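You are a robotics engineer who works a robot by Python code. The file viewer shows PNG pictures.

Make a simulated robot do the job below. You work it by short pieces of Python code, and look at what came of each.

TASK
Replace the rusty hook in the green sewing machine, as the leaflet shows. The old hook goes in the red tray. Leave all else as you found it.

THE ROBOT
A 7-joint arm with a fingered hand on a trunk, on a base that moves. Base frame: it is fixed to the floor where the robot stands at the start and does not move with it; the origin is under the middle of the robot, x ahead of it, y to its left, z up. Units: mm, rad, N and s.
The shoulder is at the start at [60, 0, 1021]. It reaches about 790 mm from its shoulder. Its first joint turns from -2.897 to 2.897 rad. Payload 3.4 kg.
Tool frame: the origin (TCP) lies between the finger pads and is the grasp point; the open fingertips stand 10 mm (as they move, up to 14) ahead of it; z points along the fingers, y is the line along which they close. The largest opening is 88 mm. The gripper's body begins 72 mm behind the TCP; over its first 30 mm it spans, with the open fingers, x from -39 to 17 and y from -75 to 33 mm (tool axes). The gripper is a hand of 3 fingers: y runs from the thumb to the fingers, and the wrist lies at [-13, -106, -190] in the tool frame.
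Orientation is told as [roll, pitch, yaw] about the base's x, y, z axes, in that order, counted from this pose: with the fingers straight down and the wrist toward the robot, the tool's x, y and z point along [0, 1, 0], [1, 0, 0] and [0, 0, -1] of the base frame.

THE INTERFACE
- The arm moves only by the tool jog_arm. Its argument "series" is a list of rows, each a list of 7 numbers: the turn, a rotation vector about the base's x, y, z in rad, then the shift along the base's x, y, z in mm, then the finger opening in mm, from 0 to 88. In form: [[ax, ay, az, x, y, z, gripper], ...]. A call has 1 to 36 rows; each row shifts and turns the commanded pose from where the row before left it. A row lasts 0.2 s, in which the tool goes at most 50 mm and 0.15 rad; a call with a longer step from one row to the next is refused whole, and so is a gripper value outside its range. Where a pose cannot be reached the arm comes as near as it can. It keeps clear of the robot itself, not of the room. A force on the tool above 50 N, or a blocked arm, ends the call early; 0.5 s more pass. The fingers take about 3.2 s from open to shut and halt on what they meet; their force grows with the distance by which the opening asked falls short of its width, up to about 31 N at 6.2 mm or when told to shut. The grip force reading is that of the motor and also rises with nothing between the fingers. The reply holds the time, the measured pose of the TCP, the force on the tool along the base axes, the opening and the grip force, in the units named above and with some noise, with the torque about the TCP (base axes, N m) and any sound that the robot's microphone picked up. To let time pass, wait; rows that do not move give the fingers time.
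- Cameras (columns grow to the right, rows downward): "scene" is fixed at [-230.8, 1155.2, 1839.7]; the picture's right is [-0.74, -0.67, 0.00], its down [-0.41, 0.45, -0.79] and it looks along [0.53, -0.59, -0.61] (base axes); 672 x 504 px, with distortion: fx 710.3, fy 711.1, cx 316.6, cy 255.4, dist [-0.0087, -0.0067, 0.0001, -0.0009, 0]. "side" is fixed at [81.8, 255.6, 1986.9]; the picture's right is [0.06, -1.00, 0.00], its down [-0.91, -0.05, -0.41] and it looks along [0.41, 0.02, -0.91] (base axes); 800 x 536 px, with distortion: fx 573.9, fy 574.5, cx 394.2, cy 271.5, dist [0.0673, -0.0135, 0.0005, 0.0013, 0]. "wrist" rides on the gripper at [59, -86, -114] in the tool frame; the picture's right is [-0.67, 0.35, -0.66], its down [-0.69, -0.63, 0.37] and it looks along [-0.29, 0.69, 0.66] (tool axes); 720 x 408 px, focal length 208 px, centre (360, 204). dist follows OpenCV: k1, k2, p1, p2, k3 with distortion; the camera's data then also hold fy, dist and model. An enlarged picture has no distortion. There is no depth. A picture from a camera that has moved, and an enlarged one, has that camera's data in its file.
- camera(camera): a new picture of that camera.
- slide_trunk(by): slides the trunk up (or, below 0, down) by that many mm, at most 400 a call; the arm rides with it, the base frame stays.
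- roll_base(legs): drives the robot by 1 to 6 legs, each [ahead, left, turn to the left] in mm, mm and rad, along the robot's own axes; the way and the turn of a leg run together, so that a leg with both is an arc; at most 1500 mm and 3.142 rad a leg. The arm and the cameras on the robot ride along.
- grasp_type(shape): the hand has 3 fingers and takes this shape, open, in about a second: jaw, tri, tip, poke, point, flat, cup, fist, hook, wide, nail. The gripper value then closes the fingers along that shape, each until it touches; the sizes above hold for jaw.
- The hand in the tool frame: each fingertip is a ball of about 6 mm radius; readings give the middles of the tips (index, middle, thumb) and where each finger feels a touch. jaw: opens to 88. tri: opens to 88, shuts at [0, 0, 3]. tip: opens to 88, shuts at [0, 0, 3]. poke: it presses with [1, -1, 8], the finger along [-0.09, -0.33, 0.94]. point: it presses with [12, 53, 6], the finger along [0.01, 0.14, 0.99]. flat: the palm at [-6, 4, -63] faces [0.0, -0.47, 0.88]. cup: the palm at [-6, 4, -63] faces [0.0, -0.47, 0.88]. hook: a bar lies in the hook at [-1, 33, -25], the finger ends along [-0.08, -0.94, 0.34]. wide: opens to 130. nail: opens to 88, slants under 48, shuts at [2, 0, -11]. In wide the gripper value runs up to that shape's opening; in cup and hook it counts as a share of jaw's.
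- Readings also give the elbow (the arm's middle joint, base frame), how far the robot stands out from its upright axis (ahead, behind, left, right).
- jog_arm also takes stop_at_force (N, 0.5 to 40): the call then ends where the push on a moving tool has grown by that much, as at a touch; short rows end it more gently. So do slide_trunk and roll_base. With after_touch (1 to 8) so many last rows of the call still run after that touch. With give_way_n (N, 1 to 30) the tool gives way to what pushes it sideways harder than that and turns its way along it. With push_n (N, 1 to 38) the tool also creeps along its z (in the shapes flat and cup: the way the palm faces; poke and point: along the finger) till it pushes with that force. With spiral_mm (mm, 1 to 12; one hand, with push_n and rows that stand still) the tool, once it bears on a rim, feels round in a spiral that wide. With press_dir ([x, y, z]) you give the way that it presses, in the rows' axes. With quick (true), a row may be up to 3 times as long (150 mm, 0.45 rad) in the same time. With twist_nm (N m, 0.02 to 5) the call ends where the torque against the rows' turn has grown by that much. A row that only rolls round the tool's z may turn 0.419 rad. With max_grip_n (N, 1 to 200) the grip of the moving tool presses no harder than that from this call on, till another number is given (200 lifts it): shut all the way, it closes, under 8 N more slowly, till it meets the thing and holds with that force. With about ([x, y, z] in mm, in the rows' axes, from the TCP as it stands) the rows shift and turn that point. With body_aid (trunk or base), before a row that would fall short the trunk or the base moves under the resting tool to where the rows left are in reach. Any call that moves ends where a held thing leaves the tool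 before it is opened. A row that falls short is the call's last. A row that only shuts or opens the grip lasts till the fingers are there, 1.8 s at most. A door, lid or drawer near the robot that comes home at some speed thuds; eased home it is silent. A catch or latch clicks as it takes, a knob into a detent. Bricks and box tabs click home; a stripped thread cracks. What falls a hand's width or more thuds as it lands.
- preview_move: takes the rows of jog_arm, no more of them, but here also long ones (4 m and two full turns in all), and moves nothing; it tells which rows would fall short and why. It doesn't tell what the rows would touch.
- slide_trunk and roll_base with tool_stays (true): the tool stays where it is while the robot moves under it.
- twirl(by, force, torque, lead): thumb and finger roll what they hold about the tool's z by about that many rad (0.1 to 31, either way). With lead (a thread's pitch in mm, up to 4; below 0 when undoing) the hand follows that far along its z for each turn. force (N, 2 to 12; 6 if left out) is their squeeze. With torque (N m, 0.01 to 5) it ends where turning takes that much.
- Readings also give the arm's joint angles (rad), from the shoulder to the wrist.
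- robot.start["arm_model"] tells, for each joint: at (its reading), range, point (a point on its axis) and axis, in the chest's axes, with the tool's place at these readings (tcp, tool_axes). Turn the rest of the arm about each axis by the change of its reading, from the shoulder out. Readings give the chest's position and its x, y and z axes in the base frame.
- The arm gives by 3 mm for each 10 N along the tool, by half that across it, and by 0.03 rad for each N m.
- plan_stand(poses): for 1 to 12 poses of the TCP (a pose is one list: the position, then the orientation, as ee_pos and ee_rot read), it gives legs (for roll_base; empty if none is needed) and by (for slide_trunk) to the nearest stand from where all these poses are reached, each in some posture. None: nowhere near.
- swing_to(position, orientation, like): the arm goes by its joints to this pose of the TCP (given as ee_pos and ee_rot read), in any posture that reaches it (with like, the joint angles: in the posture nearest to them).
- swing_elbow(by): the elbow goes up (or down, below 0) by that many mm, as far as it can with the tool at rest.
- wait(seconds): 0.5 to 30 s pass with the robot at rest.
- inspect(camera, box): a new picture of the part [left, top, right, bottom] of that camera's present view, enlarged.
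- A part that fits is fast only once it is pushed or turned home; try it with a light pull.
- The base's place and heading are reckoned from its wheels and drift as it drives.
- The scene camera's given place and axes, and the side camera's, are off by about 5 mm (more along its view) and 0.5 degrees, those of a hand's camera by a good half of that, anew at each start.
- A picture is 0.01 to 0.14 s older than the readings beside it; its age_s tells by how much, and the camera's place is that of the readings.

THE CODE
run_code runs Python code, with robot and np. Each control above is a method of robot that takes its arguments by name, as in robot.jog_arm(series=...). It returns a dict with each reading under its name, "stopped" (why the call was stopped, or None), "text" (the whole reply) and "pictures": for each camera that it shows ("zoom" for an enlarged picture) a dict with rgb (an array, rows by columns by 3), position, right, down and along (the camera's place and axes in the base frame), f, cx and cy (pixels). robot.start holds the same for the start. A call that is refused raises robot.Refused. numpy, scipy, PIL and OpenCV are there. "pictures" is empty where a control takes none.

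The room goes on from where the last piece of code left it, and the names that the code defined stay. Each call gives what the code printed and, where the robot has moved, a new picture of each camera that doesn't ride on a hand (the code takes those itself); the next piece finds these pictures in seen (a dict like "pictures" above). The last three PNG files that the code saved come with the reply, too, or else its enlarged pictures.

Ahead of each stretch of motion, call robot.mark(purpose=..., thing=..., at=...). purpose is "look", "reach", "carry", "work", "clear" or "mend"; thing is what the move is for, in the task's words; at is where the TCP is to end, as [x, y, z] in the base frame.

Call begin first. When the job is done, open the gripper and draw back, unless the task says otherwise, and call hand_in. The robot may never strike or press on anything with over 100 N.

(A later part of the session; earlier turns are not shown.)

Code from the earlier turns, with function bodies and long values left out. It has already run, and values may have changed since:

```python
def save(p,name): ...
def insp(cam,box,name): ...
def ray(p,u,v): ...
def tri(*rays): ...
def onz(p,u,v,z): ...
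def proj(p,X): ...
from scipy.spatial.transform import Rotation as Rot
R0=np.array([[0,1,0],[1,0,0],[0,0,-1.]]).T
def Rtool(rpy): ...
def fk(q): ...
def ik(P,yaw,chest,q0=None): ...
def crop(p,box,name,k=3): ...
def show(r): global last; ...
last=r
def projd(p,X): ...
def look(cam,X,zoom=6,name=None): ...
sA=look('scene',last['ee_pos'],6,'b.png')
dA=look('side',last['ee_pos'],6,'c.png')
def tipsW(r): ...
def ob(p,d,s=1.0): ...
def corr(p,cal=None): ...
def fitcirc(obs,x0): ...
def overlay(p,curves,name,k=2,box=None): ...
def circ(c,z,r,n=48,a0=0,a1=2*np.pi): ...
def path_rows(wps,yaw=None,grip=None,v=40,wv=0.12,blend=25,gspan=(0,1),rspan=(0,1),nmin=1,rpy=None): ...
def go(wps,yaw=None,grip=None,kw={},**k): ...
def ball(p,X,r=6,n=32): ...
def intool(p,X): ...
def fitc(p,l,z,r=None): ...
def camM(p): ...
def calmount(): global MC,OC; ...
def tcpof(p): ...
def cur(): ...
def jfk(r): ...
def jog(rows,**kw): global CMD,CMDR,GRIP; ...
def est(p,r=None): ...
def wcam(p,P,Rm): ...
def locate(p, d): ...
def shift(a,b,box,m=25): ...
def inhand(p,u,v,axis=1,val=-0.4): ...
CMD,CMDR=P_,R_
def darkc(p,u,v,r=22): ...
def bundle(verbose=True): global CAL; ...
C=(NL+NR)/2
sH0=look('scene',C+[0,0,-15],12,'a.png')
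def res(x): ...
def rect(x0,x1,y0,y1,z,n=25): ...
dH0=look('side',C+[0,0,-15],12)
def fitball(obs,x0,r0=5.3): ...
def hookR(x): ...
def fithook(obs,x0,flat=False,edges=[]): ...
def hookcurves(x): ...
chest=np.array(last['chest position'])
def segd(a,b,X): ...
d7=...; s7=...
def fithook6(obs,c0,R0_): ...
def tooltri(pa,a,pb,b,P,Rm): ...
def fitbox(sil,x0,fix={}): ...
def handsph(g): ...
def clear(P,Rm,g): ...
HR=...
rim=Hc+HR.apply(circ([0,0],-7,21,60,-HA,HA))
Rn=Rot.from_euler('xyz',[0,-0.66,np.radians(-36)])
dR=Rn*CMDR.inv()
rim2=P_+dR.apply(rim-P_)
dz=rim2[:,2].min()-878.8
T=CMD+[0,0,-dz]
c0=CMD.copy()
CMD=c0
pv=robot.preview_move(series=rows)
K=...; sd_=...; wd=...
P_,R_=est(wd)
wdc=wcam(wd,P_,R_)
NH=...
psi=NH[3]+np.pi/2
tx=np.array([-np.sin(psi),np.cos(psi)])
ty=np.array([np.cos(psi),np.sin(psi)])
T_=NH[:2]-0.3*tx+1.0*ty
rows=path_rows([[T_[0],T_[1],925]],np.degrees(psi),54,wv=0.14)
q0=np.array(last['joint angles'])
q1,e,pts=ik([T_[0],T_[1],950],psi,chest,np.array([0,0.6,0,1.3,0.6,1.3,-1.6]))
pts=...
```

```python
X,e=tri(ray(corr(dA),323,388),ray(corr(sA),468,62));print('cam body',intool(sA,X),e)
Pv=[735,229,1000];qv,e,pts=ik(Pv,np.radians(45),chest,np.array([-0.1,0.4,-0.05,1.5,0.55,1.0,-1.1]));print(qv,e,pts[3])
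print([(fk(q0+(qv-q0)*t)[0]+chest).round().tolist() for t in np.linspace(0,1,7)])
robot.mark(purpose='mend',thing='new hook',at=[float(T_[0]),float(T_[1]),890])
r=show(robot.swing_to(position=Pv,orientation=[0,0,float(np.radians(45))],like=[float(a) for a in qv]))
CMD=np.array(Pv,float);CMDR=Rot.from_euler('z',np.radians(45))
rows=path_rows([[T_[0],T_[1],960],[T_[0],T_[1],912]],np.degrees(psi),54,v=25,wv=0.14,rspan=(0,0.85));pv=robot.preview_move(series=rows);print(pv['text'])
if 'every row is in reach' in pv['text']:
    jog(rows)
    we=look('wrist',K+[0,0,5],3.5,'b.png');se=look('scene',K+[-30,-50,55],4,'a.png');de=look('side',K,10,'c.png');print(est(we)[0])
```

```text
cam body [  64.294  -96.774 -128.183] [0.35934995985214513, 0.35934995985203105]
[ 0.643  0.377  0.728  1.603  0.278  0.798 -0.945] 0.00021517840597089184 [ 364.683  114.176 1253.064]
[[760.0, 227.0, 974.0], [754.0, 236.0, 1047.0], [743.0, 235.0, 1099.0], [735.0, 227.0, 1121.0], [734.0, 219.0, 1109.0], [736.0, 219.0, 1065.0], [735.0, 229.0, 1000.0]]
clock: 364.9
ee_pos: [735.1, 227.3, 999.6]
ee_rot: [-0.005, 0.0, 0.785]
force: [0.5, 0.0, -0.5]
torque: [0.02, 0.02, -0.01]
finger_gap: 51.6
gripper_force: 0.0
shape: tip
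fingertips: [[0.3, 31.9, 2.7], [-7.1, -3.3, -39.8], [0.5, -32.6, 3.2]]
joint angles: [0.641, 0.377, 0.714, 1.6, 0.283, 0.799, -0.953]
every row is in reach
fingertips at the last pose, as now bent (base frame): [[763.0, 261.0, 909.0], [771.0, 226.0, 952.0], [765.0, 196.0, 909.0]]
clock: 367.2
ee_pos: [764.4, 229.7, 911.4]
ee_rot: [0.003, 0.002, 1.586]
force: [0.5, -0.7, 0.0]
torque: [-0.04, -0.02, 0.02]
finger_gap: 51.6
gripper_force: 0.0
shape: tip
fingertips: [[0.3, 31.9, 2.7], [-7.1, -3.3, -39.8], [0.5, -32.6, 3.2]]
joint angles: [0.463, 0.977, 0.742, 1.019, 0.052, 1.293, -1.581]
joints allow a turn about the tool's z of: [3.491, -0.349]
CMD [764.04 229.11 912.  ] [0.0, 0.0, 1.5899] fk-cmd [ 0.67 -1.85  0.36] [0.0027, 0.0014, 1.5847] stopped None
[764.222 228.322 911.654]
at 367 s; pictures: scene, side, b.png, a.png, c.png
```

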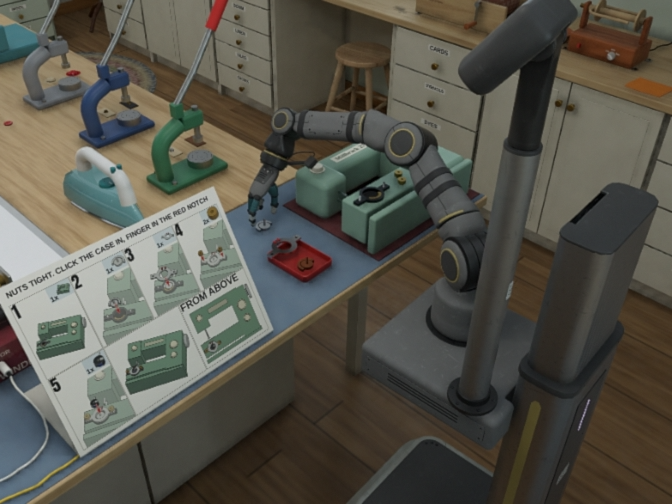

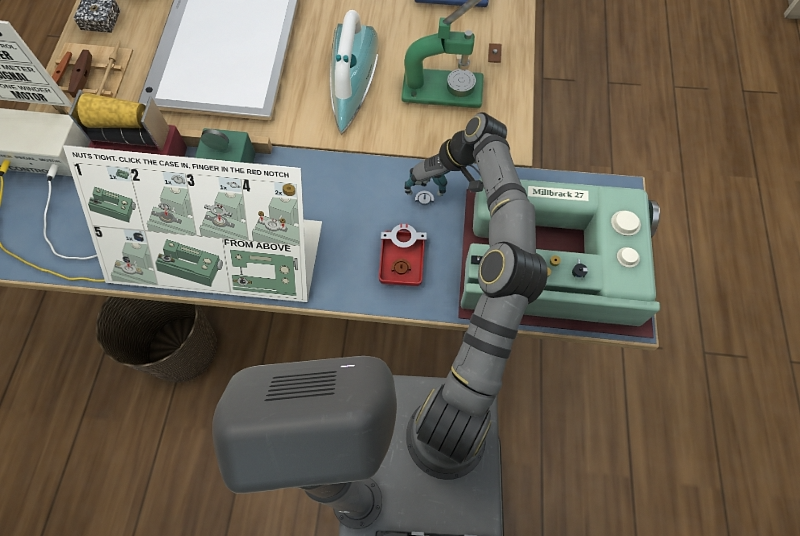

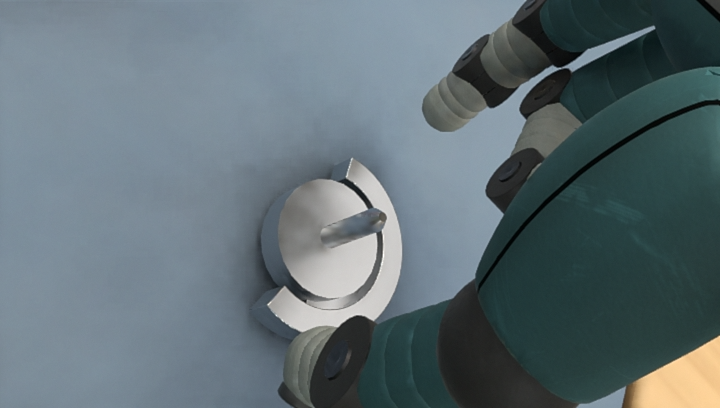

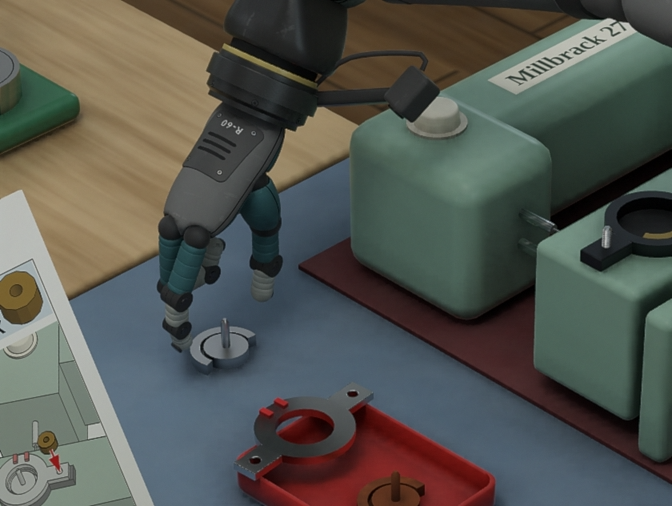

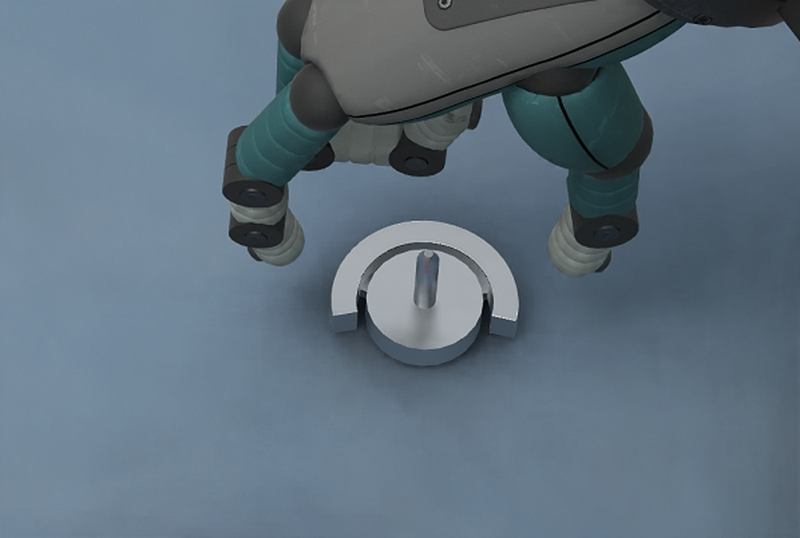

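```python
P_,R_=est(we);wec=wcam(we,P_,R_)
NHf=fithook([(de,dict(top=(428,254),Lout=(332.5,316),Lin=(357,312),Rin=(491.5,316),Rout=(517,322))),(sd_,dict(top=(294,183),Lout=(250,298),Lin=(262,285),Rout=(371,222),Rin=(351,229)))],NH,True,[(de,21,0,[(426,221)]),(de,13,0,[(425,350)])])
NHw=fithook([(wec,dict(top=(383,217),Lout=(353,157),Lin=(346.5,178),Rin=(284,285.5),Rout=(267.5,304.5))),(sd_,dict(top=(294,183),Lout=(250,298),Lin=(262,285),Rout=(371,222),Rin=(351,229)))],NH,True,[(wec,21,0,[(402,252)]),(wec,13,0,[(278.5,235)])])
hc=(NHw[:2]*0.6+NHf[:2]*0.4);T_=hc-0.8*tx+1.0*ty;print(T_)
CMD=0.6*P_+0.4*CMD
rows=path_rows([[T_[0],T_[1],893]],np.degrees(NHf[3])+90,50,v=8)+[[0,0,0,0,0,-d,50] for d in (1.3,1,0.7,0.5,0,0,0)]
jog(rows,stop_at_force=4)
wf_=look('wrist',K+[0,0,-2],3.5,'b.png');sf=look('scene',K,10,'a.png');df=look('side',K,10,'c.png');print(est(wf_)[0])
```

```text
hook [764.5   227.375 885.594] yaw 1.0 tilt [-0. -0.] rms 1.43
hook [763.774 227.862 886.022] yaw 1.0 tilt [-0. -0.] rms 1.74
[764.845 228.682]
clock: 370.1
ee_pos: [764.1, 228.6, 890.9]
ee_rot: [0.002, 0.0, 1.585]
force: [-0.5, -0.1, 2.3]
mean force: [-0.29, 0.05, 1.18]
torque: [0.06, 0.01, 0.01]
finger_gap: 52.4
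gripper_force: 0.1
shape: tip
fingertips: [[0.2, 29.6, 3.8], [-7.1, -3.3, -39.8], [0.4, -31.0, 2.6]]
touch: [[1.4, 33.4, 10.0], -, -]
joint angles: [0.463, 1.009, 0.733, 1.04, 0.047, 1.25, -1.604]
joints allow a turn about the tool's z of: [3.665, -0.349]
CMD [764.84 228.68 889.5 ] [0.0, 0.0, 1.5875] fk-cmd [ 0.18 -0.58  0.82] [0.0028, -0.0009, 1.5854] stopped None
[764.641 227.976 890.357]
at 370 s; pictures: scene, side, b.png, a.png, c.png
```

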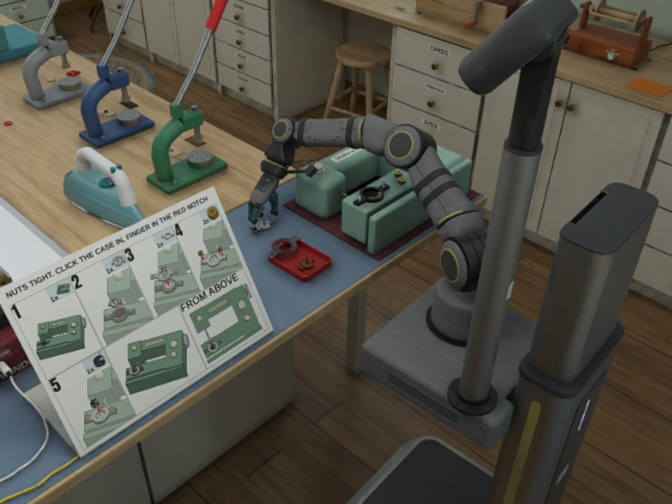

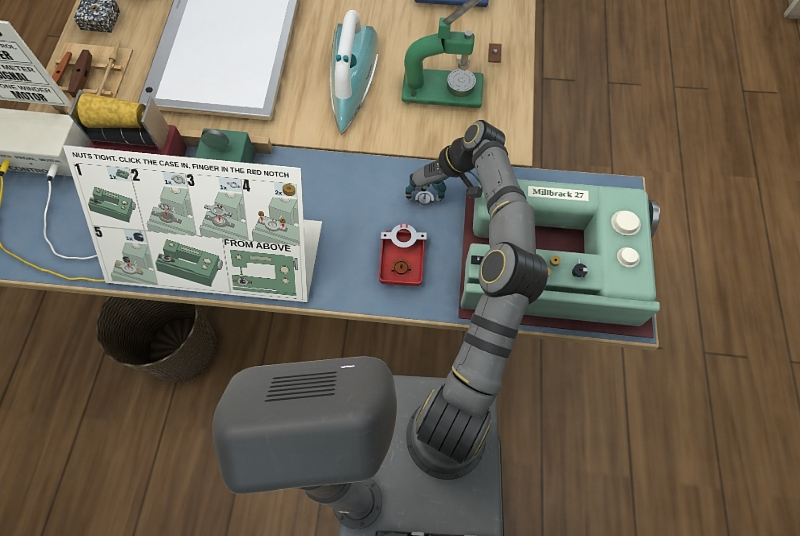

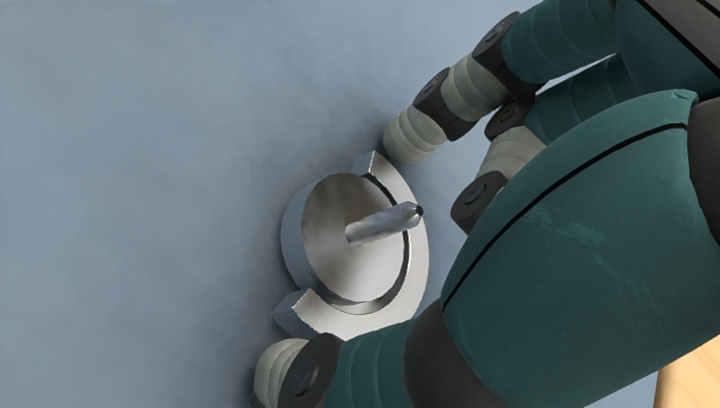

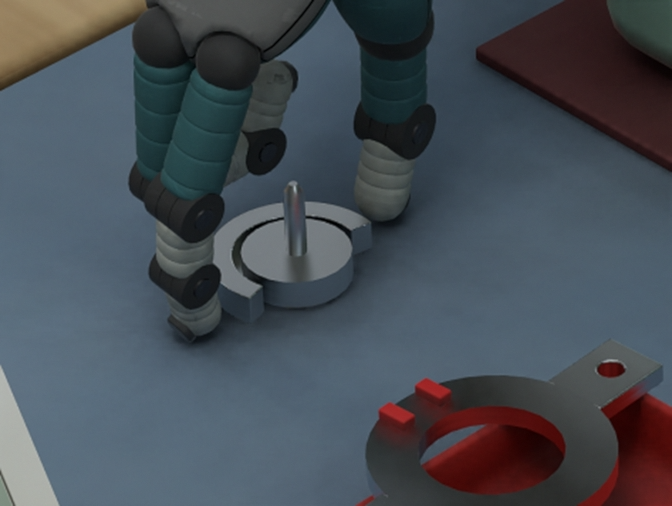

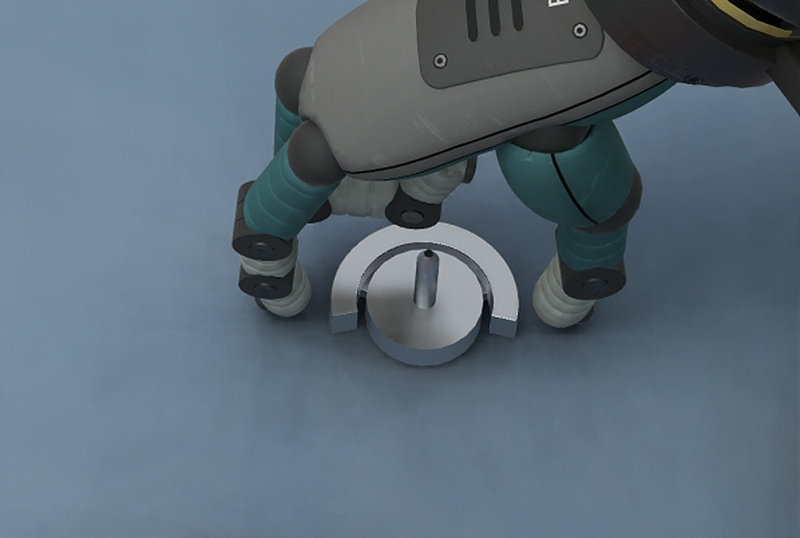

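```python
jog([[0,0,0,0,0,0,28]]*3,max_grip_n=7)
wg=look('wrist',K+[0,0,-2],3.5)
t_=last.get('touch')
if last['gripper_force']>4 and t_ and t_[0] and t_[2] and t_[0][1]-t_[2][1]>37:
    robot.mark(purpose='carry',thing='new hook',at=[567,83.5,1002])
    jog([[0,0,0,0,0,d,28] for d in (1.5,3,4,4,2.5,0,0)])
wh=look('wrist',CMD+[0,0,-2],3.5,'b.png');sh=look('scene',K,10,'a.png');dh=look('side',K,10,'c.png');print(est(wh)[0])
```

```text
clock: 371.5
ee_pos: [764.1, 228.9, 890.7]
ee_rot: [0.003, -0.002, 1.585]
force: [-1.5, 0.8, 2.2]
mean force: [-0.21, 0.86, 2.36]
torque: [0.06, 0.03, 0.02]
finger_gap: 36.0
gripper_force: 6.5
shape: tip
fingertips: [[-0.3, 25.3, 3.7], [-6.6, -2.2, -44.3], [0.0, -23.6, 2.4]]
touch: [[1.1, 24.1, 5.3], -, [1.3, -19.9, 2.0]]
joint angles: [0.463, 1.009, 0.733, 1.04, 0.047, 1.25, -1.604]
joints allow a turn about the tool's z of: [3.665, -0.349]
CMD [764.84 228.68 889.5 ] [0.0, 0.0, 1.5875] fk-cmd [ 0.17 -0.39  0.76] [0.0029, -0.0008, 1.5854] stopped None
clock: 373.0
ee_pos: [764.7, 227.6, 905.6]
ee_rot: [0.002, 0.001, 1.585]
force: [-0.5, -0.4, -0.3]
mean force: [0.33, 0.1, -0.42]
torque: [-0.05, 0.0, -0.01]
finger_gap: 37.7
gripper_force: 3.0
shape: tip
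fingertips: [[-0.3, 25.3, 3.7], [-6.8, -3.0, -45.9], [0.8, -24.6, 2.3]]
touch: [[0.2, 20.9, 2.6], -, [0.7, -20.9, 2.2]]
joint angles: [0.459, 0.99, 0.737, 1.019, 0.051, 1.283, -1.588]
joints allow a turn about the tool's z of: [3.491, -0.349]
CMD [764.84 228.68 904.5 ] [0.0, 0.0, 1.5875] fk-cmd [ 0.64 -0.75  0.81] [0.0039, 0.0004, 1.5858] stopped None
[765.521 227.849 905.314]
at 373 s; pictures: scene, side, b.png, a.png, c.png
```

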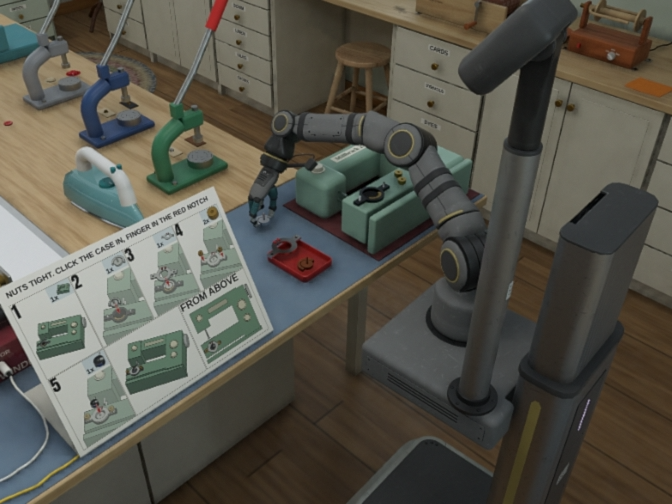

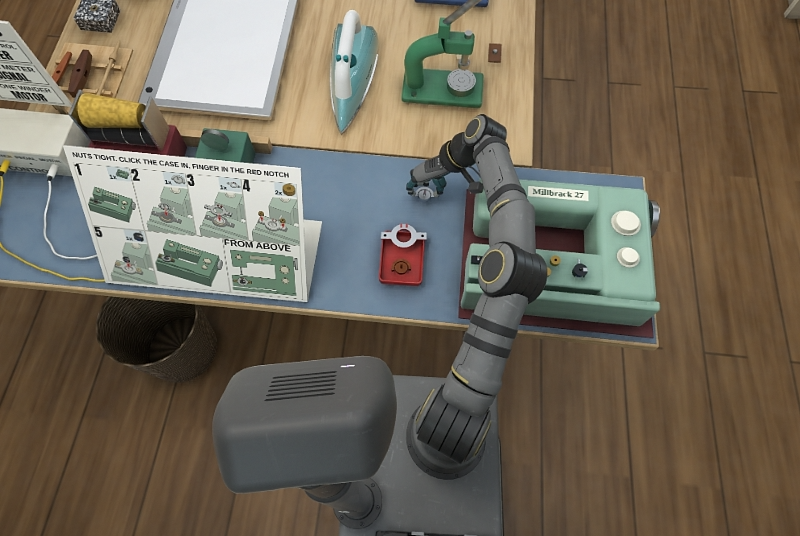

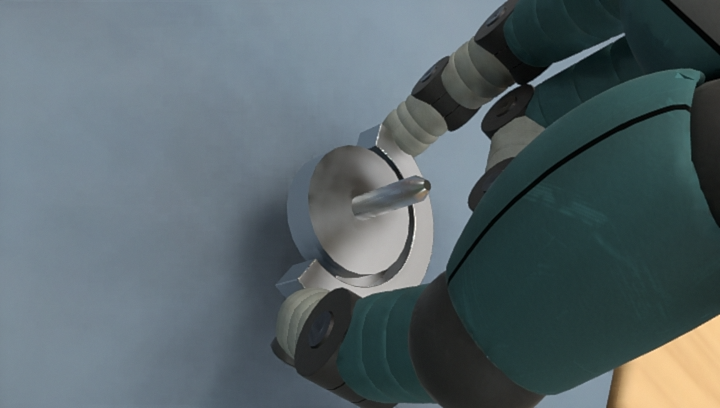

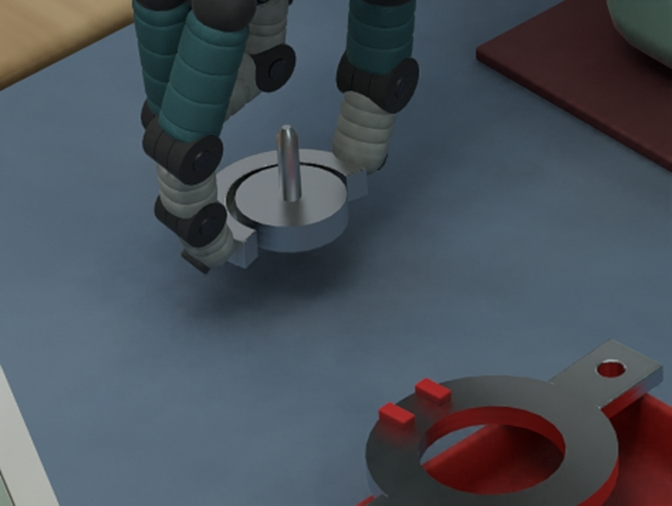

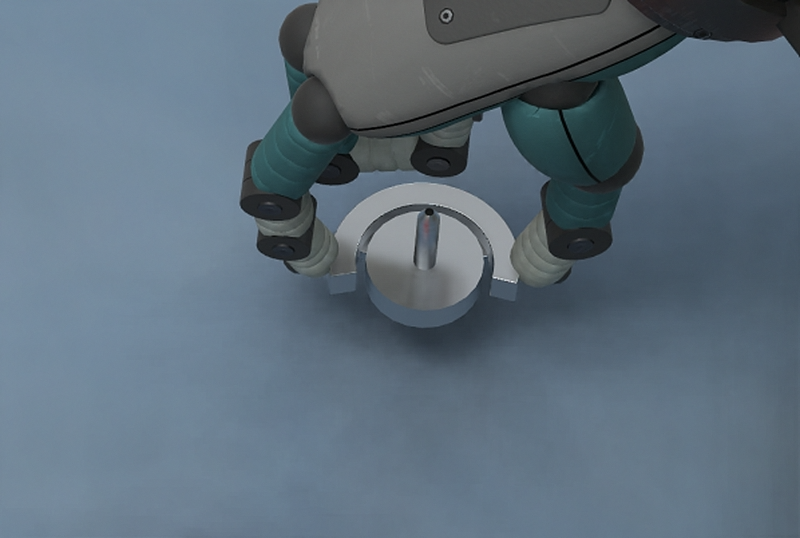

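```python
P_,R_=est(wh);whc=wcam(wh,P_,R_)
H1=fithook([(dh,dict(top=(429,211.5),Lout=(331,275.5),Lin=(356,272),Rin=(492.5,277),Rout=(517,282.5))),(sh,dict(top=(287,127),Lout=(245,243),Lin=(257,230),Rin=(346,176))),(whc,dict(top=(428,185),Lout=(382,124),Lin=(375,146),Rin=(315.5,258.5),Rout=(299,279)))],[764,228,900,0,0,0],False,[(dh,21,0,[(425,183)]),(dh,13,0,[(424,310)]),(whc,13,0,[(309,205)])])
jog([[0,0,0,0,0,0,28]]*8,max_grip_n=10)
sh2=look('scene',K,10,'a.png');dh2=look('side',K,10,'c.png');wh2=look('wrist',CMD+[0,0,-2],3.5,'b.png')
print(shift(dh,dh2,(410,200,445,240),10),shift(dh,dh2,(375,280,475,335),10),shift(sh,sh2,(270,118,305,150),10),shift(sh,sh2,(255,200,350,255),10))
```

```text
hook [764.059 228.454 902.316] yaw 0.7 tilt [0.001 0.001] rms 1.62
clock: 374.7
ee_pos: [764.7, 227.6, 905.4]
ee_rot: [0.002, 0.001, 1.585]
force: [-0.2, 0.6, -1.4]
mean force: [-0.09, 0.01, -0.18]
torque: [0.02, 0.0, 0.01]
finger_gap: 37.9
gripper_force: 4.9
shape: tip
fingertips: [[-0.3, 25.3, 3.7], [-7.1, -2.3, -47.3], [0.8, -24.6, 2.3]]
touch: [[0.5, 20.4, 3.0], -, [0.5, -20.2, 2.0]]
joint angles: [0.461, 0.99, 0.737, 1.019, 0.051, 1.283, -1.588]
joints allow a turn about the tool's z of: [3.491, -0.349]
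CMD [764.84 228.68 904.5 ] [0.0, 0.0, 1.5875] fk-cmd [ 0.76 -1.77  0.81] [0.0039, 0.0004, 1.5838] stopped None
(array([0.25 , 1.875]), 0.9651719331741333) (array([0.25, 1.75]), 0.9955424070358276) (array([1.375, 1.   ]), 0.982549250125885) (array([1.5 , 0.75]), 0.9978430271148682)
at 375 s; pictures: scene, side, a.png, c.png, b.png
```

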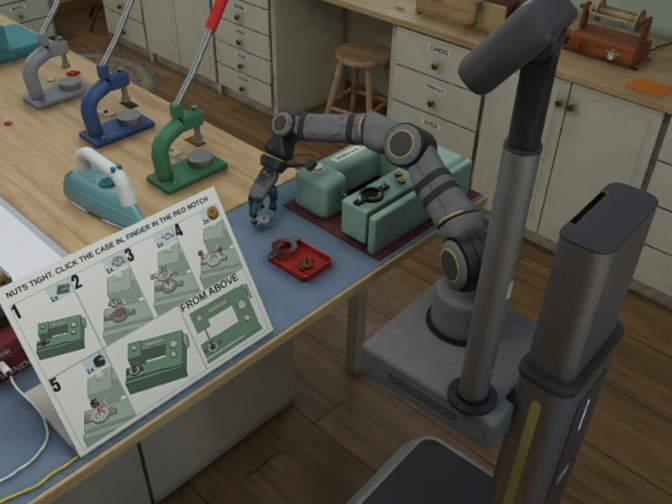

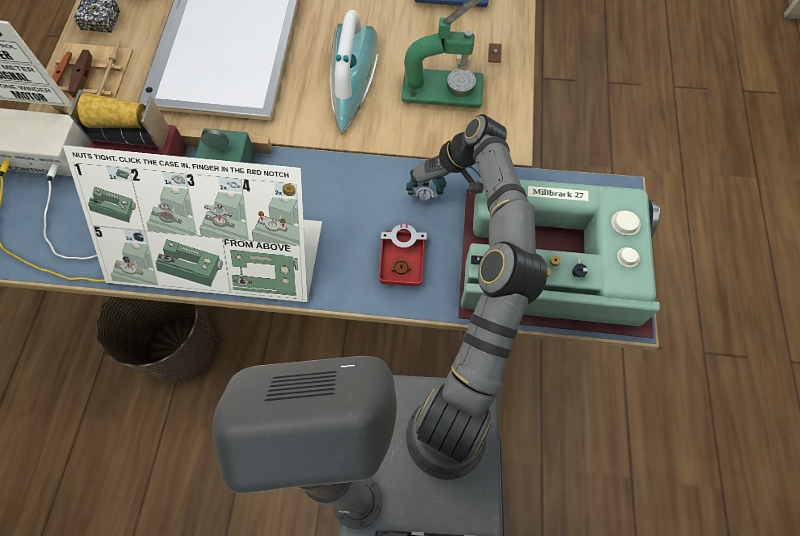

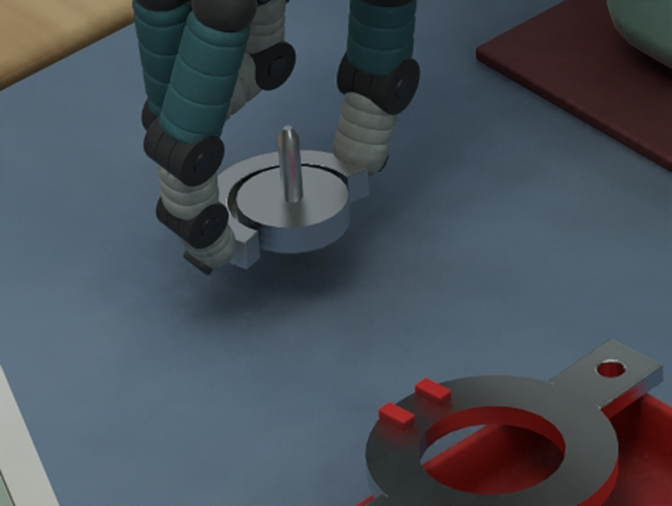

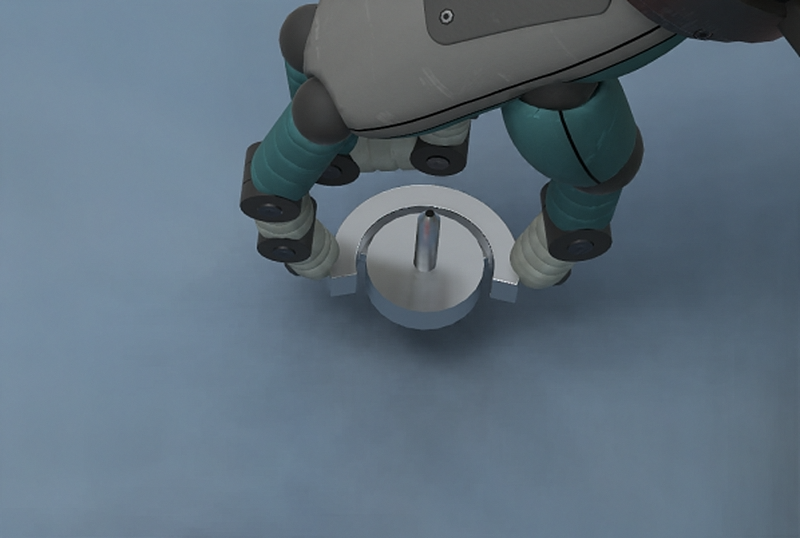

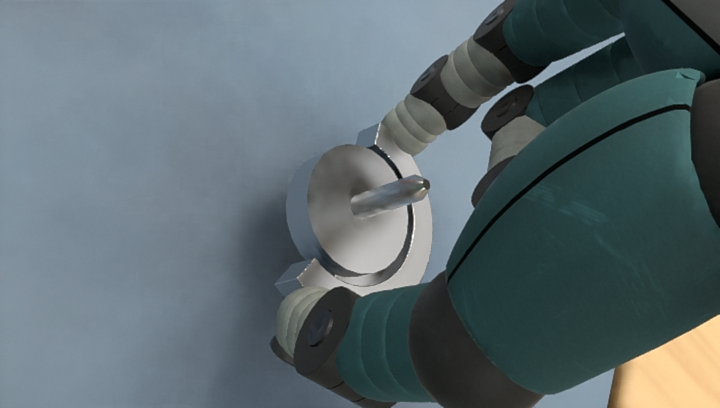

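```python
print(shift(dh,dh2,(285,222,332,280),10),shift(dh,dh2,(520,225,575,290),10))
RC=np.array([566.6,82.45])
psi3=np.degrees(1.5875)-2.7-0.7
Rn=Rot.from_euler('z',np.radians(psi3-np.degrees(1.5875)))
off=Rn.apply(np.array([763.6,228.4,902.3])-np.array([765.0,228.2,905.1]));print(off)
T=np.array([RC[0]-0.4,RC[1],1003.5])-off
CMD=np.array([765.0,228.2,905.1])
rows=path_rows([[764,232,1000],[690,175,1032],[T[0],T[1],1032],T],psi3,28,v=24,blend=35)
pv=robot.preview_move(series=rows);print(len(rows),pv['text'])
P_,R_=cur();mins=[]
for i,r_ in enumerate(rows):
    P_=P_+r_[3:6];R_=Rot.from_rotvec(r_[:3])*R_;c_=clear(P_,R_,38);mins.append(min([v[0] if isinstance(v,tuple) else v for v in c_.values()]))
print(mins)
if 'every row is in reach' in pv['text']:
    jog(rows)
    wi=look('wrist',C+[0,0,-14],3.3,'b.png');si=look('scene',C+[0,0,-10],12,'a.png');di=look('side',C+[0,0,-10],12,'c.png');print(est(wi)[0])
```

```text
(array([0.5  , 2.125]), 0.9809114933013916) (array([-0.25 ,  1.625]), 0.9924154877662659)
[-1.386  0.283 -2.8  ]
21 every row is in reach
fingertips at the last pose, as now bent (base frame): [[568.0, 108.0, 1003.0], [574.0, 81.0, 1053.0], [566.0, 58.0, 1004.0]]
[22.3, 32.1, 44.7, 59.6, 68.5, 70.1, 67.9, 61.9, 52.6, 45.6, 40.4, 37.2, 40.2, 45.5, 39.2, 37.5, 37.2, 35.0, 28.2, 18.5, 11.8]
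clock: 379.4
ee_pos: [565.9, 83.0, 1006.0]
ee_rot: [-0.004, 0.0, 1.529]
force: [-0.1, -0.2, 0.1]
torque: [-0.02, -0.01, 0.0]
finger_gap: 36.3
gripper_force: 4.4
shape: tip
fingertips: [[-0.3, 25.3, 3.7], [-6.3, -2.1, -48.7], [-1.5, -24.4, 3.8]]
touch: [[-0.1, 20.6, 2.7], -, [-0.4, -19.8, 2.4]]
joint angles: [1.29, 0.199, 0.822, 1.792, 0.442, 1.499, -2.079]
joints allow a turn about the tool's z of: [5.061, -1.745]
CMD [ 567.59   82.17 1006.3 ] [0.0, 0.0, 1.5282] fk-cmd [0.48 1.29 0.21] [-0.003, 0.0001, 1.5296] stopped None
[ 566.943   82.677 1005.789]
at 379 s; pictures: scene, side, b.png, a.png, c.png
```

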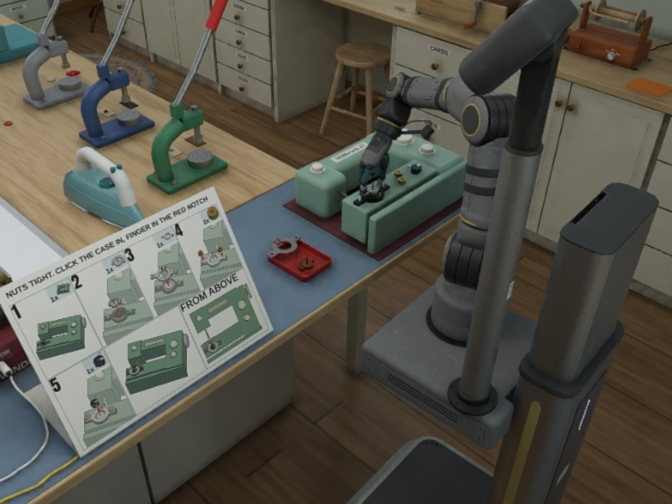

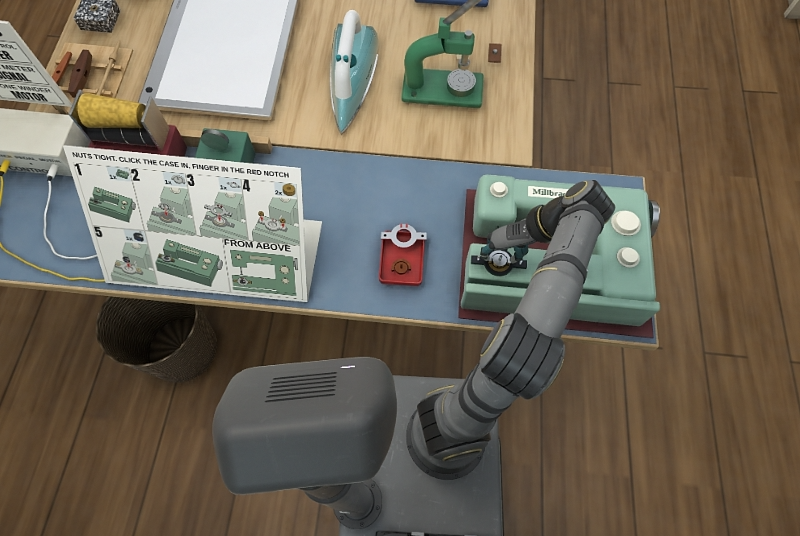

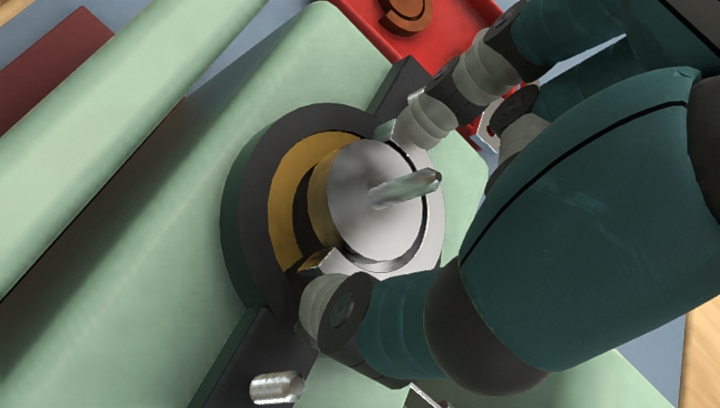

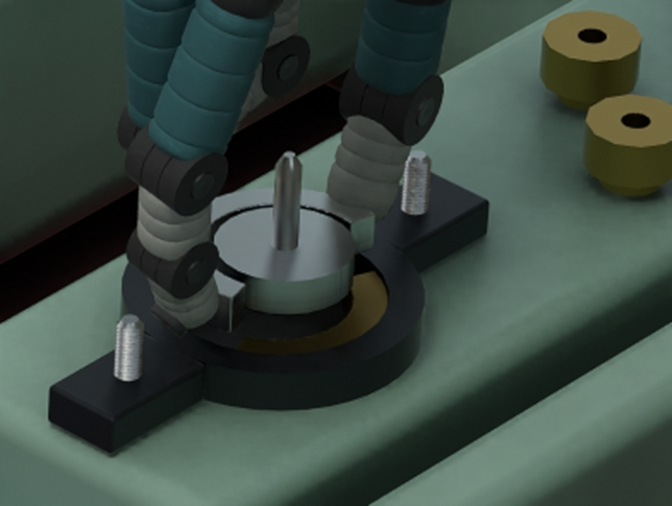

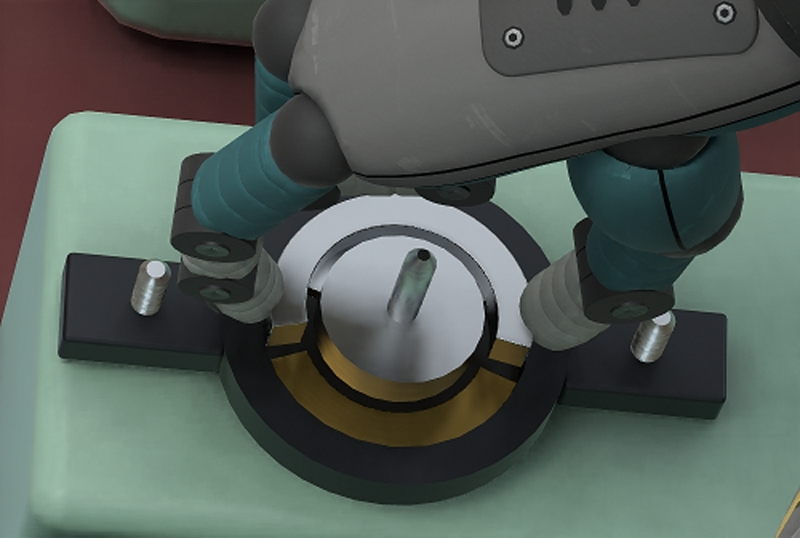

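```python
from scipy.ndimage import map_coordinates,gaussian_filter
def edgepts(p,curve,w=4):
    q=corr(p);g=gaussian_filter(p['rgb'].astype(float),(0.8,0.8,0));uv=np.array([proj(q,X) for X in curve]);t=np.gradient(uv,axis=0);t/=np.linalg.norm(t,axis=1)[:,None];n=np.c_[-t[:,1],t[:,0]];out=[]
    s=np.arange(-w,w+0.01,0.1)
    for a,b in zip(uv,n):
        pts=a+np.outer(s,b);v=np.array([map_coordinates(g[...,k],[pts[:,1],pts[:,0]],order=3) for k in range(3)]);gr=np.linalg.norm(np.gradient(v,axis=1),axis=0);i=gr.argmax()
        if 2<i<len(s)-3 and gr[i]>0.35: out.append(tuple(pts[i]))
    return out
D=np.radians
def arc(c,z,r,a0,a1,n=9): return circ(c,z,r,n,D(a0),D(a1))
e=[(d7,edgepts(d7,arc(RC,991.4,21.4,120,235))+edgepts(d7,arc(RC,991.4,21.4,-105,-75,4))),(dH0,edgepts(dH0,arc(RC,991.4,21.7,-60,30),2)),(s7,edgepts(s7,arc(RC,991.4,21.4,120,215))+edgepts(s7,arc(RC,991.4,21.4,-100,-75,4))+edgepts(s7,arc(RC,991.4,21.4,-20,25,5)))]
print('race in',fitcirc(e,[566.6,82.4,991.4,21.4]),[len(l) for p,l in e])
e=[(dH0,edgepts(dH0,arc(RC,991,13,30,330,14))),(sH0,edgepts(sH0,arc(RC,991,13,0,260,12)))]
print('old disc',fitcirc(e,[566.6,82.4,991,13]))
P_,R_=locate(wi,dict(studR=(297,385)));wic=wcam(wi,P_,R_)
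H2=fithook([(di,dict(top=(423.5,255.5),Lout=(272,328),Lin=(307,322),Rin=(495,337),Rout=(529,347))),(si,dict(top=(291,153.5),Lout=(232,297),Lin=(245,283),Rin=(351,221),Rout=(375,215)))],[566,82,1003,-0.05,0,0],False,[(di,13,0,[(402,383),(320,310)]),(si,13,0,[(285,282)])])
def hookedge(x,p,r,z,a0,a1,n=8,w=3):
    return (p,r,z,edgepts(p,x[:3]+hookR(x).apply(arc([0,0],z,r,a0,a1,n)),w))
ed=[hookedge(H2,di,13,0,60,300,14),hookedge(H2,si,13,0,60,230,10),hookedge(H2,di,21,0,-70,-25,4),hookedge(H2,di,21,0,25,60,4)]
H2=fithook([(di,dict(top=(423.5,255.5),Lout=(272,328),Lin=(307,322),Rin=(495,337),Rout=(529,347))),(si,dict(top=(291,153.5),Lout=(232,297),Lin=(245,283),Rin=(351,221),Rout=(375,215)))],H2,False,ed)
overlay(di,hookcurves(H2),'a.png',3,(240,170,560,450));overlay(wic,hookcurves(H2)+[circ(RC,991.4,21.4)],'b.png',3,(240,90,470,330))
```

```text
race in (array([566.8 ,  82.49, 991.47,  21.4 ]), np.float64(0.44)) [13, 9, 18]
old disc (array([566.26,  82.83, 991.41,  13.04]), np.float64(0.16))
est [ 566.943   82.677 1005.789] corr [-0.197 -0.53  -0.289] res 0.6
hook [ 564.631   83.455 1003.026] yaw -1.9 tilt [ 0.005 -0.038] rms 1.22
hook [ 564.463   83.447 1003.265] yaw -2.1 tilt [ 0.005 -0.028] rms 1.31
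at 379 s; pictures: a.png, b.png
```

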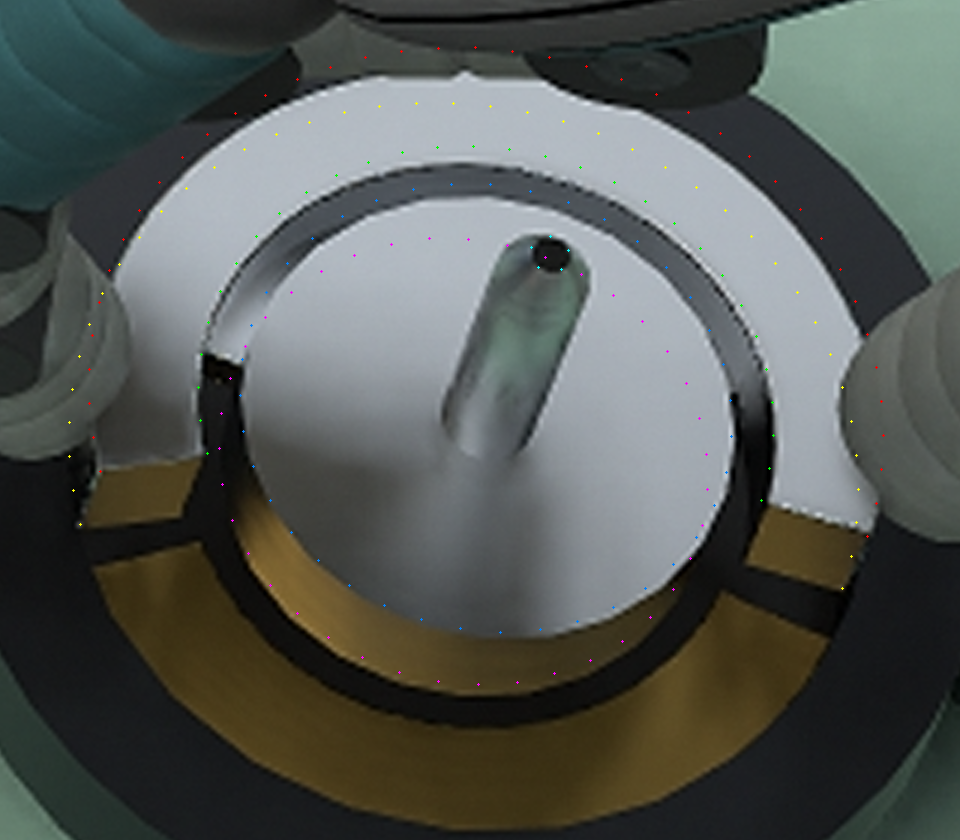

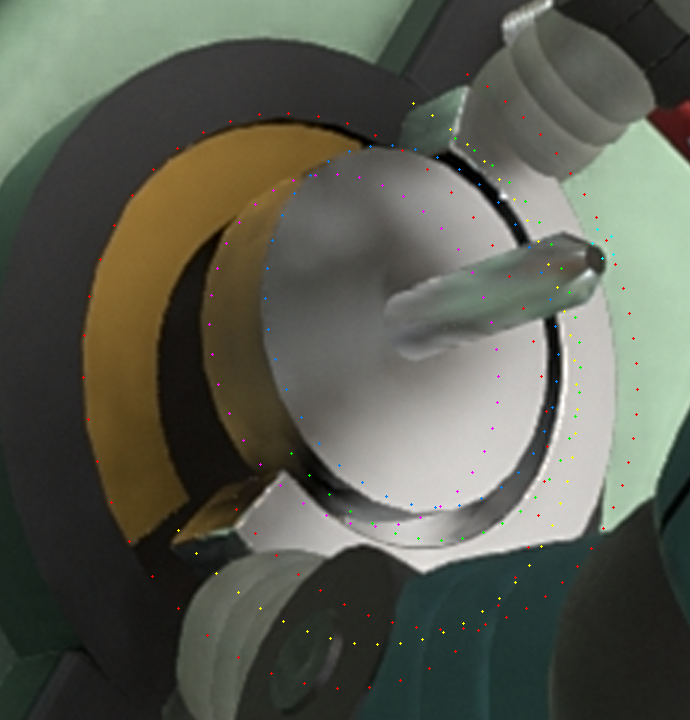

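```python
for r0 in (13,15.1,20.6):
    a0,a1=(0,340) if r0==13 else (-100,100)
    e=[(de,edgepts(de,arc(NHf,NHf[2],r0,a0,a1,18),3.5)),(sd_,edgepts(sd_,arc(NHf,NHf[2],r0,a0,a1,18),3))]
    print(r0,fitcirc(e,[*NHf[:3],r0]),[len(l) for p,l in e],'side only',fitc(de,e[0][1],886.0))
print(tri(ray(corr(df),428,253.5),ray(corr(sd_),294,183)))
for n,uv in dict(Lout=(332.5,316),Lin=(357,312),Rin=(491.5,316),Rout=(517,322)).items(): print(n,onz(corr(de),*uv,886))
crop(df,(320,210,530,375),'a.png',5);crop(sd_,(195,170,385,330),'b.png',5);crop(si,(195,140,400,345),'c.png',4)
```

```text
13 (array([764.11, 227.43, 886.36,  13.05]), np.float64(0.25)) [18, 17] side only [764.203 227.359  13.033]
15.1 (array([764.25, 227.33, 885.59,  15.25]), np.float64(0.67)) [18, 17] side only [763.814 227.316  15.343]
20.6 (array([764.14, 227.37, 885.62,  20.98]), np.float64(0.26)) [18, 17] side only [763.804 227.329  20.946]
(array([763.797, 227.452, 905.59 ]), [0.04220141653035667, 0.042201416530058884])
Lout [758.575 247.678 886.   ]
Lin [759.915 242.253 886.   ]
Rin [760.527 212.211 886.   ]
Rout [759.281 206.481 886.   ]
at 379 s; pictures: a.png, b.png, c.png
```

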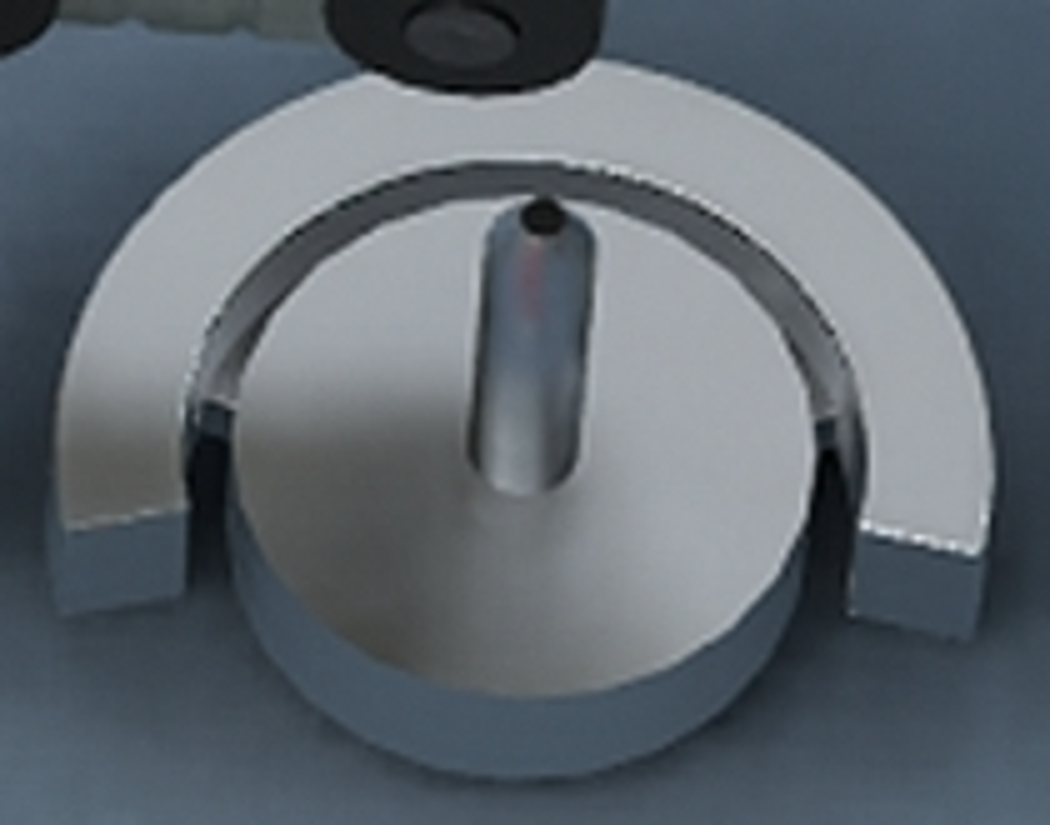

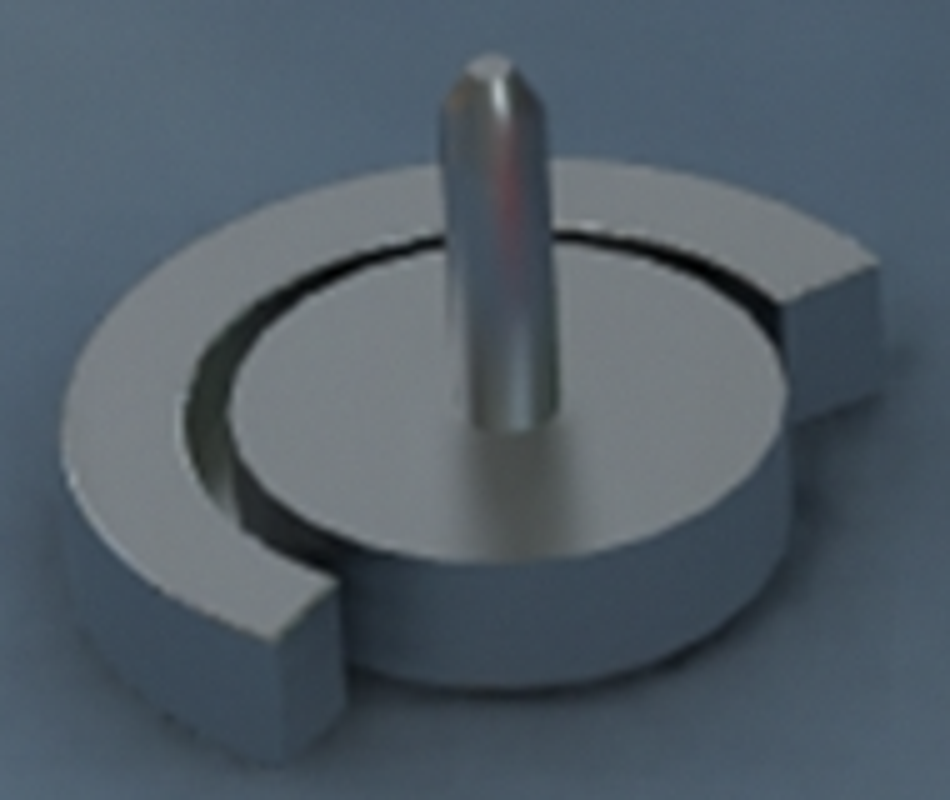

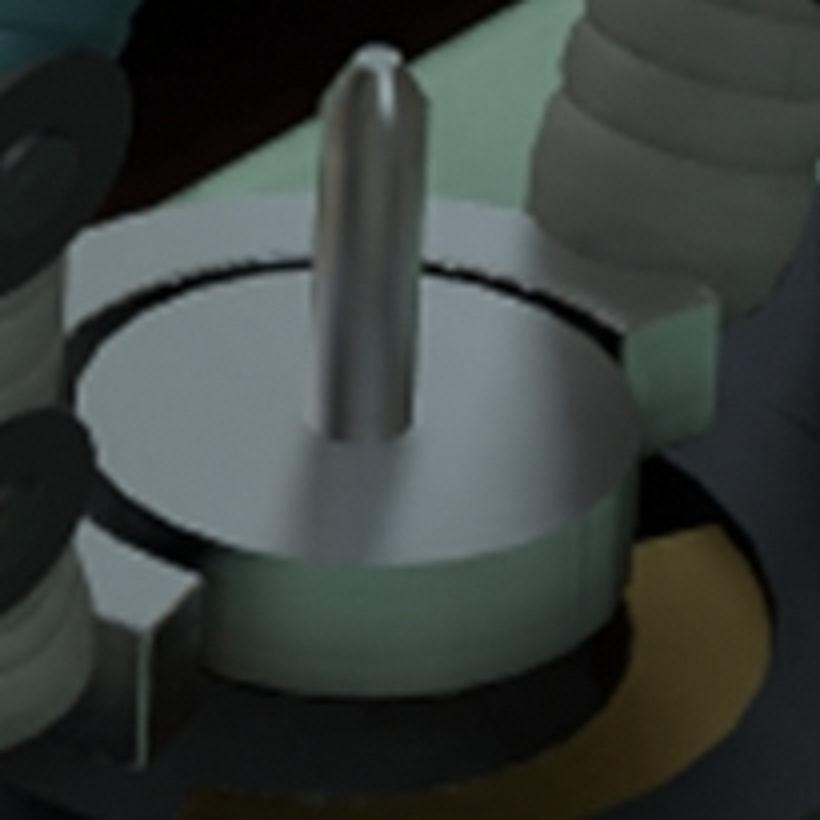

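```python
HA=np.radians(103.6)
HK={'top':[0,0,20.0],'Lout':[21*np.cos(HA),21*np.sin(HA),0],'Lin':[15.4*np.cos(HA),15.4*np.sin(HA),0],'Rout':[21*np.cos(HA),-21*np.sin(HA),0],'Rin':[15.4*np.cos(HA),-15.4*np.sin(HA),0]}
def hookcurves(x):
    Rm=hookR(x);c=[circ([0,0],0,21,40,-HA,HA),circ([0,0],0,15.3,30,-HA,HA),circ([0,0],0.7,13,40),circ([0,0],-7,21,40,-HA,HA),circ([0,0],-7,13,40),circ([0,0],20,1,6)]
    return [x[:3]+Rm.apply(a) for a in c]
obs2=[(di,dict(top=(423.3,255),Lout=(272,326.5),Lin=(307,322.5),Rin=(495.5,337.5),Rout=(529.5,347))),(si,dict(top=(289.5,153.5),Lout=(231.5,297),Lin=(245,283.5),Rin=(351,222.5),Rout=(375,214)))]
H2=np.array([564.5,83.4,1002.5,D(-2),0,0.02])
for it in range(3):
    ed=[hookedge(H2,di,13,0.7,30,330,16,4),hookedge(H2,si,13,0.7,60,230,10),hookedge(H2,di,21,0,-65,-25,5,5),hookedge(H2,di,21,0,20,55,5,5),hookedge(H2,di,15.3,0,-50,50,8,3),hookedge(H2,si,21,0,-42,-18,4,5)]
    H2=fithook(obs2,H2,False,ed)
overlay(di,hookcurves(H2),'a.png',3,(240,170,560,450));overlay(wic,hookcurves(H2)+[circ(RC,991.4,21.4)],'b.png',3,(240,90,470,330))
```

```text
hook [ 564.07    83.405 1002.605] yaw -1.9 tilt [0.005 0.008] rms 0.82
hook [ 564.041   83.423 1002.637] yaw -1.9 tilt [0.006 0.005] rms 0.9
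hook [ 564.04    83.424 1002.642] yaw -1.9 tilt [0.006 0.005] rms 0.91
at 379 s; pictures: a.png, b.png
```

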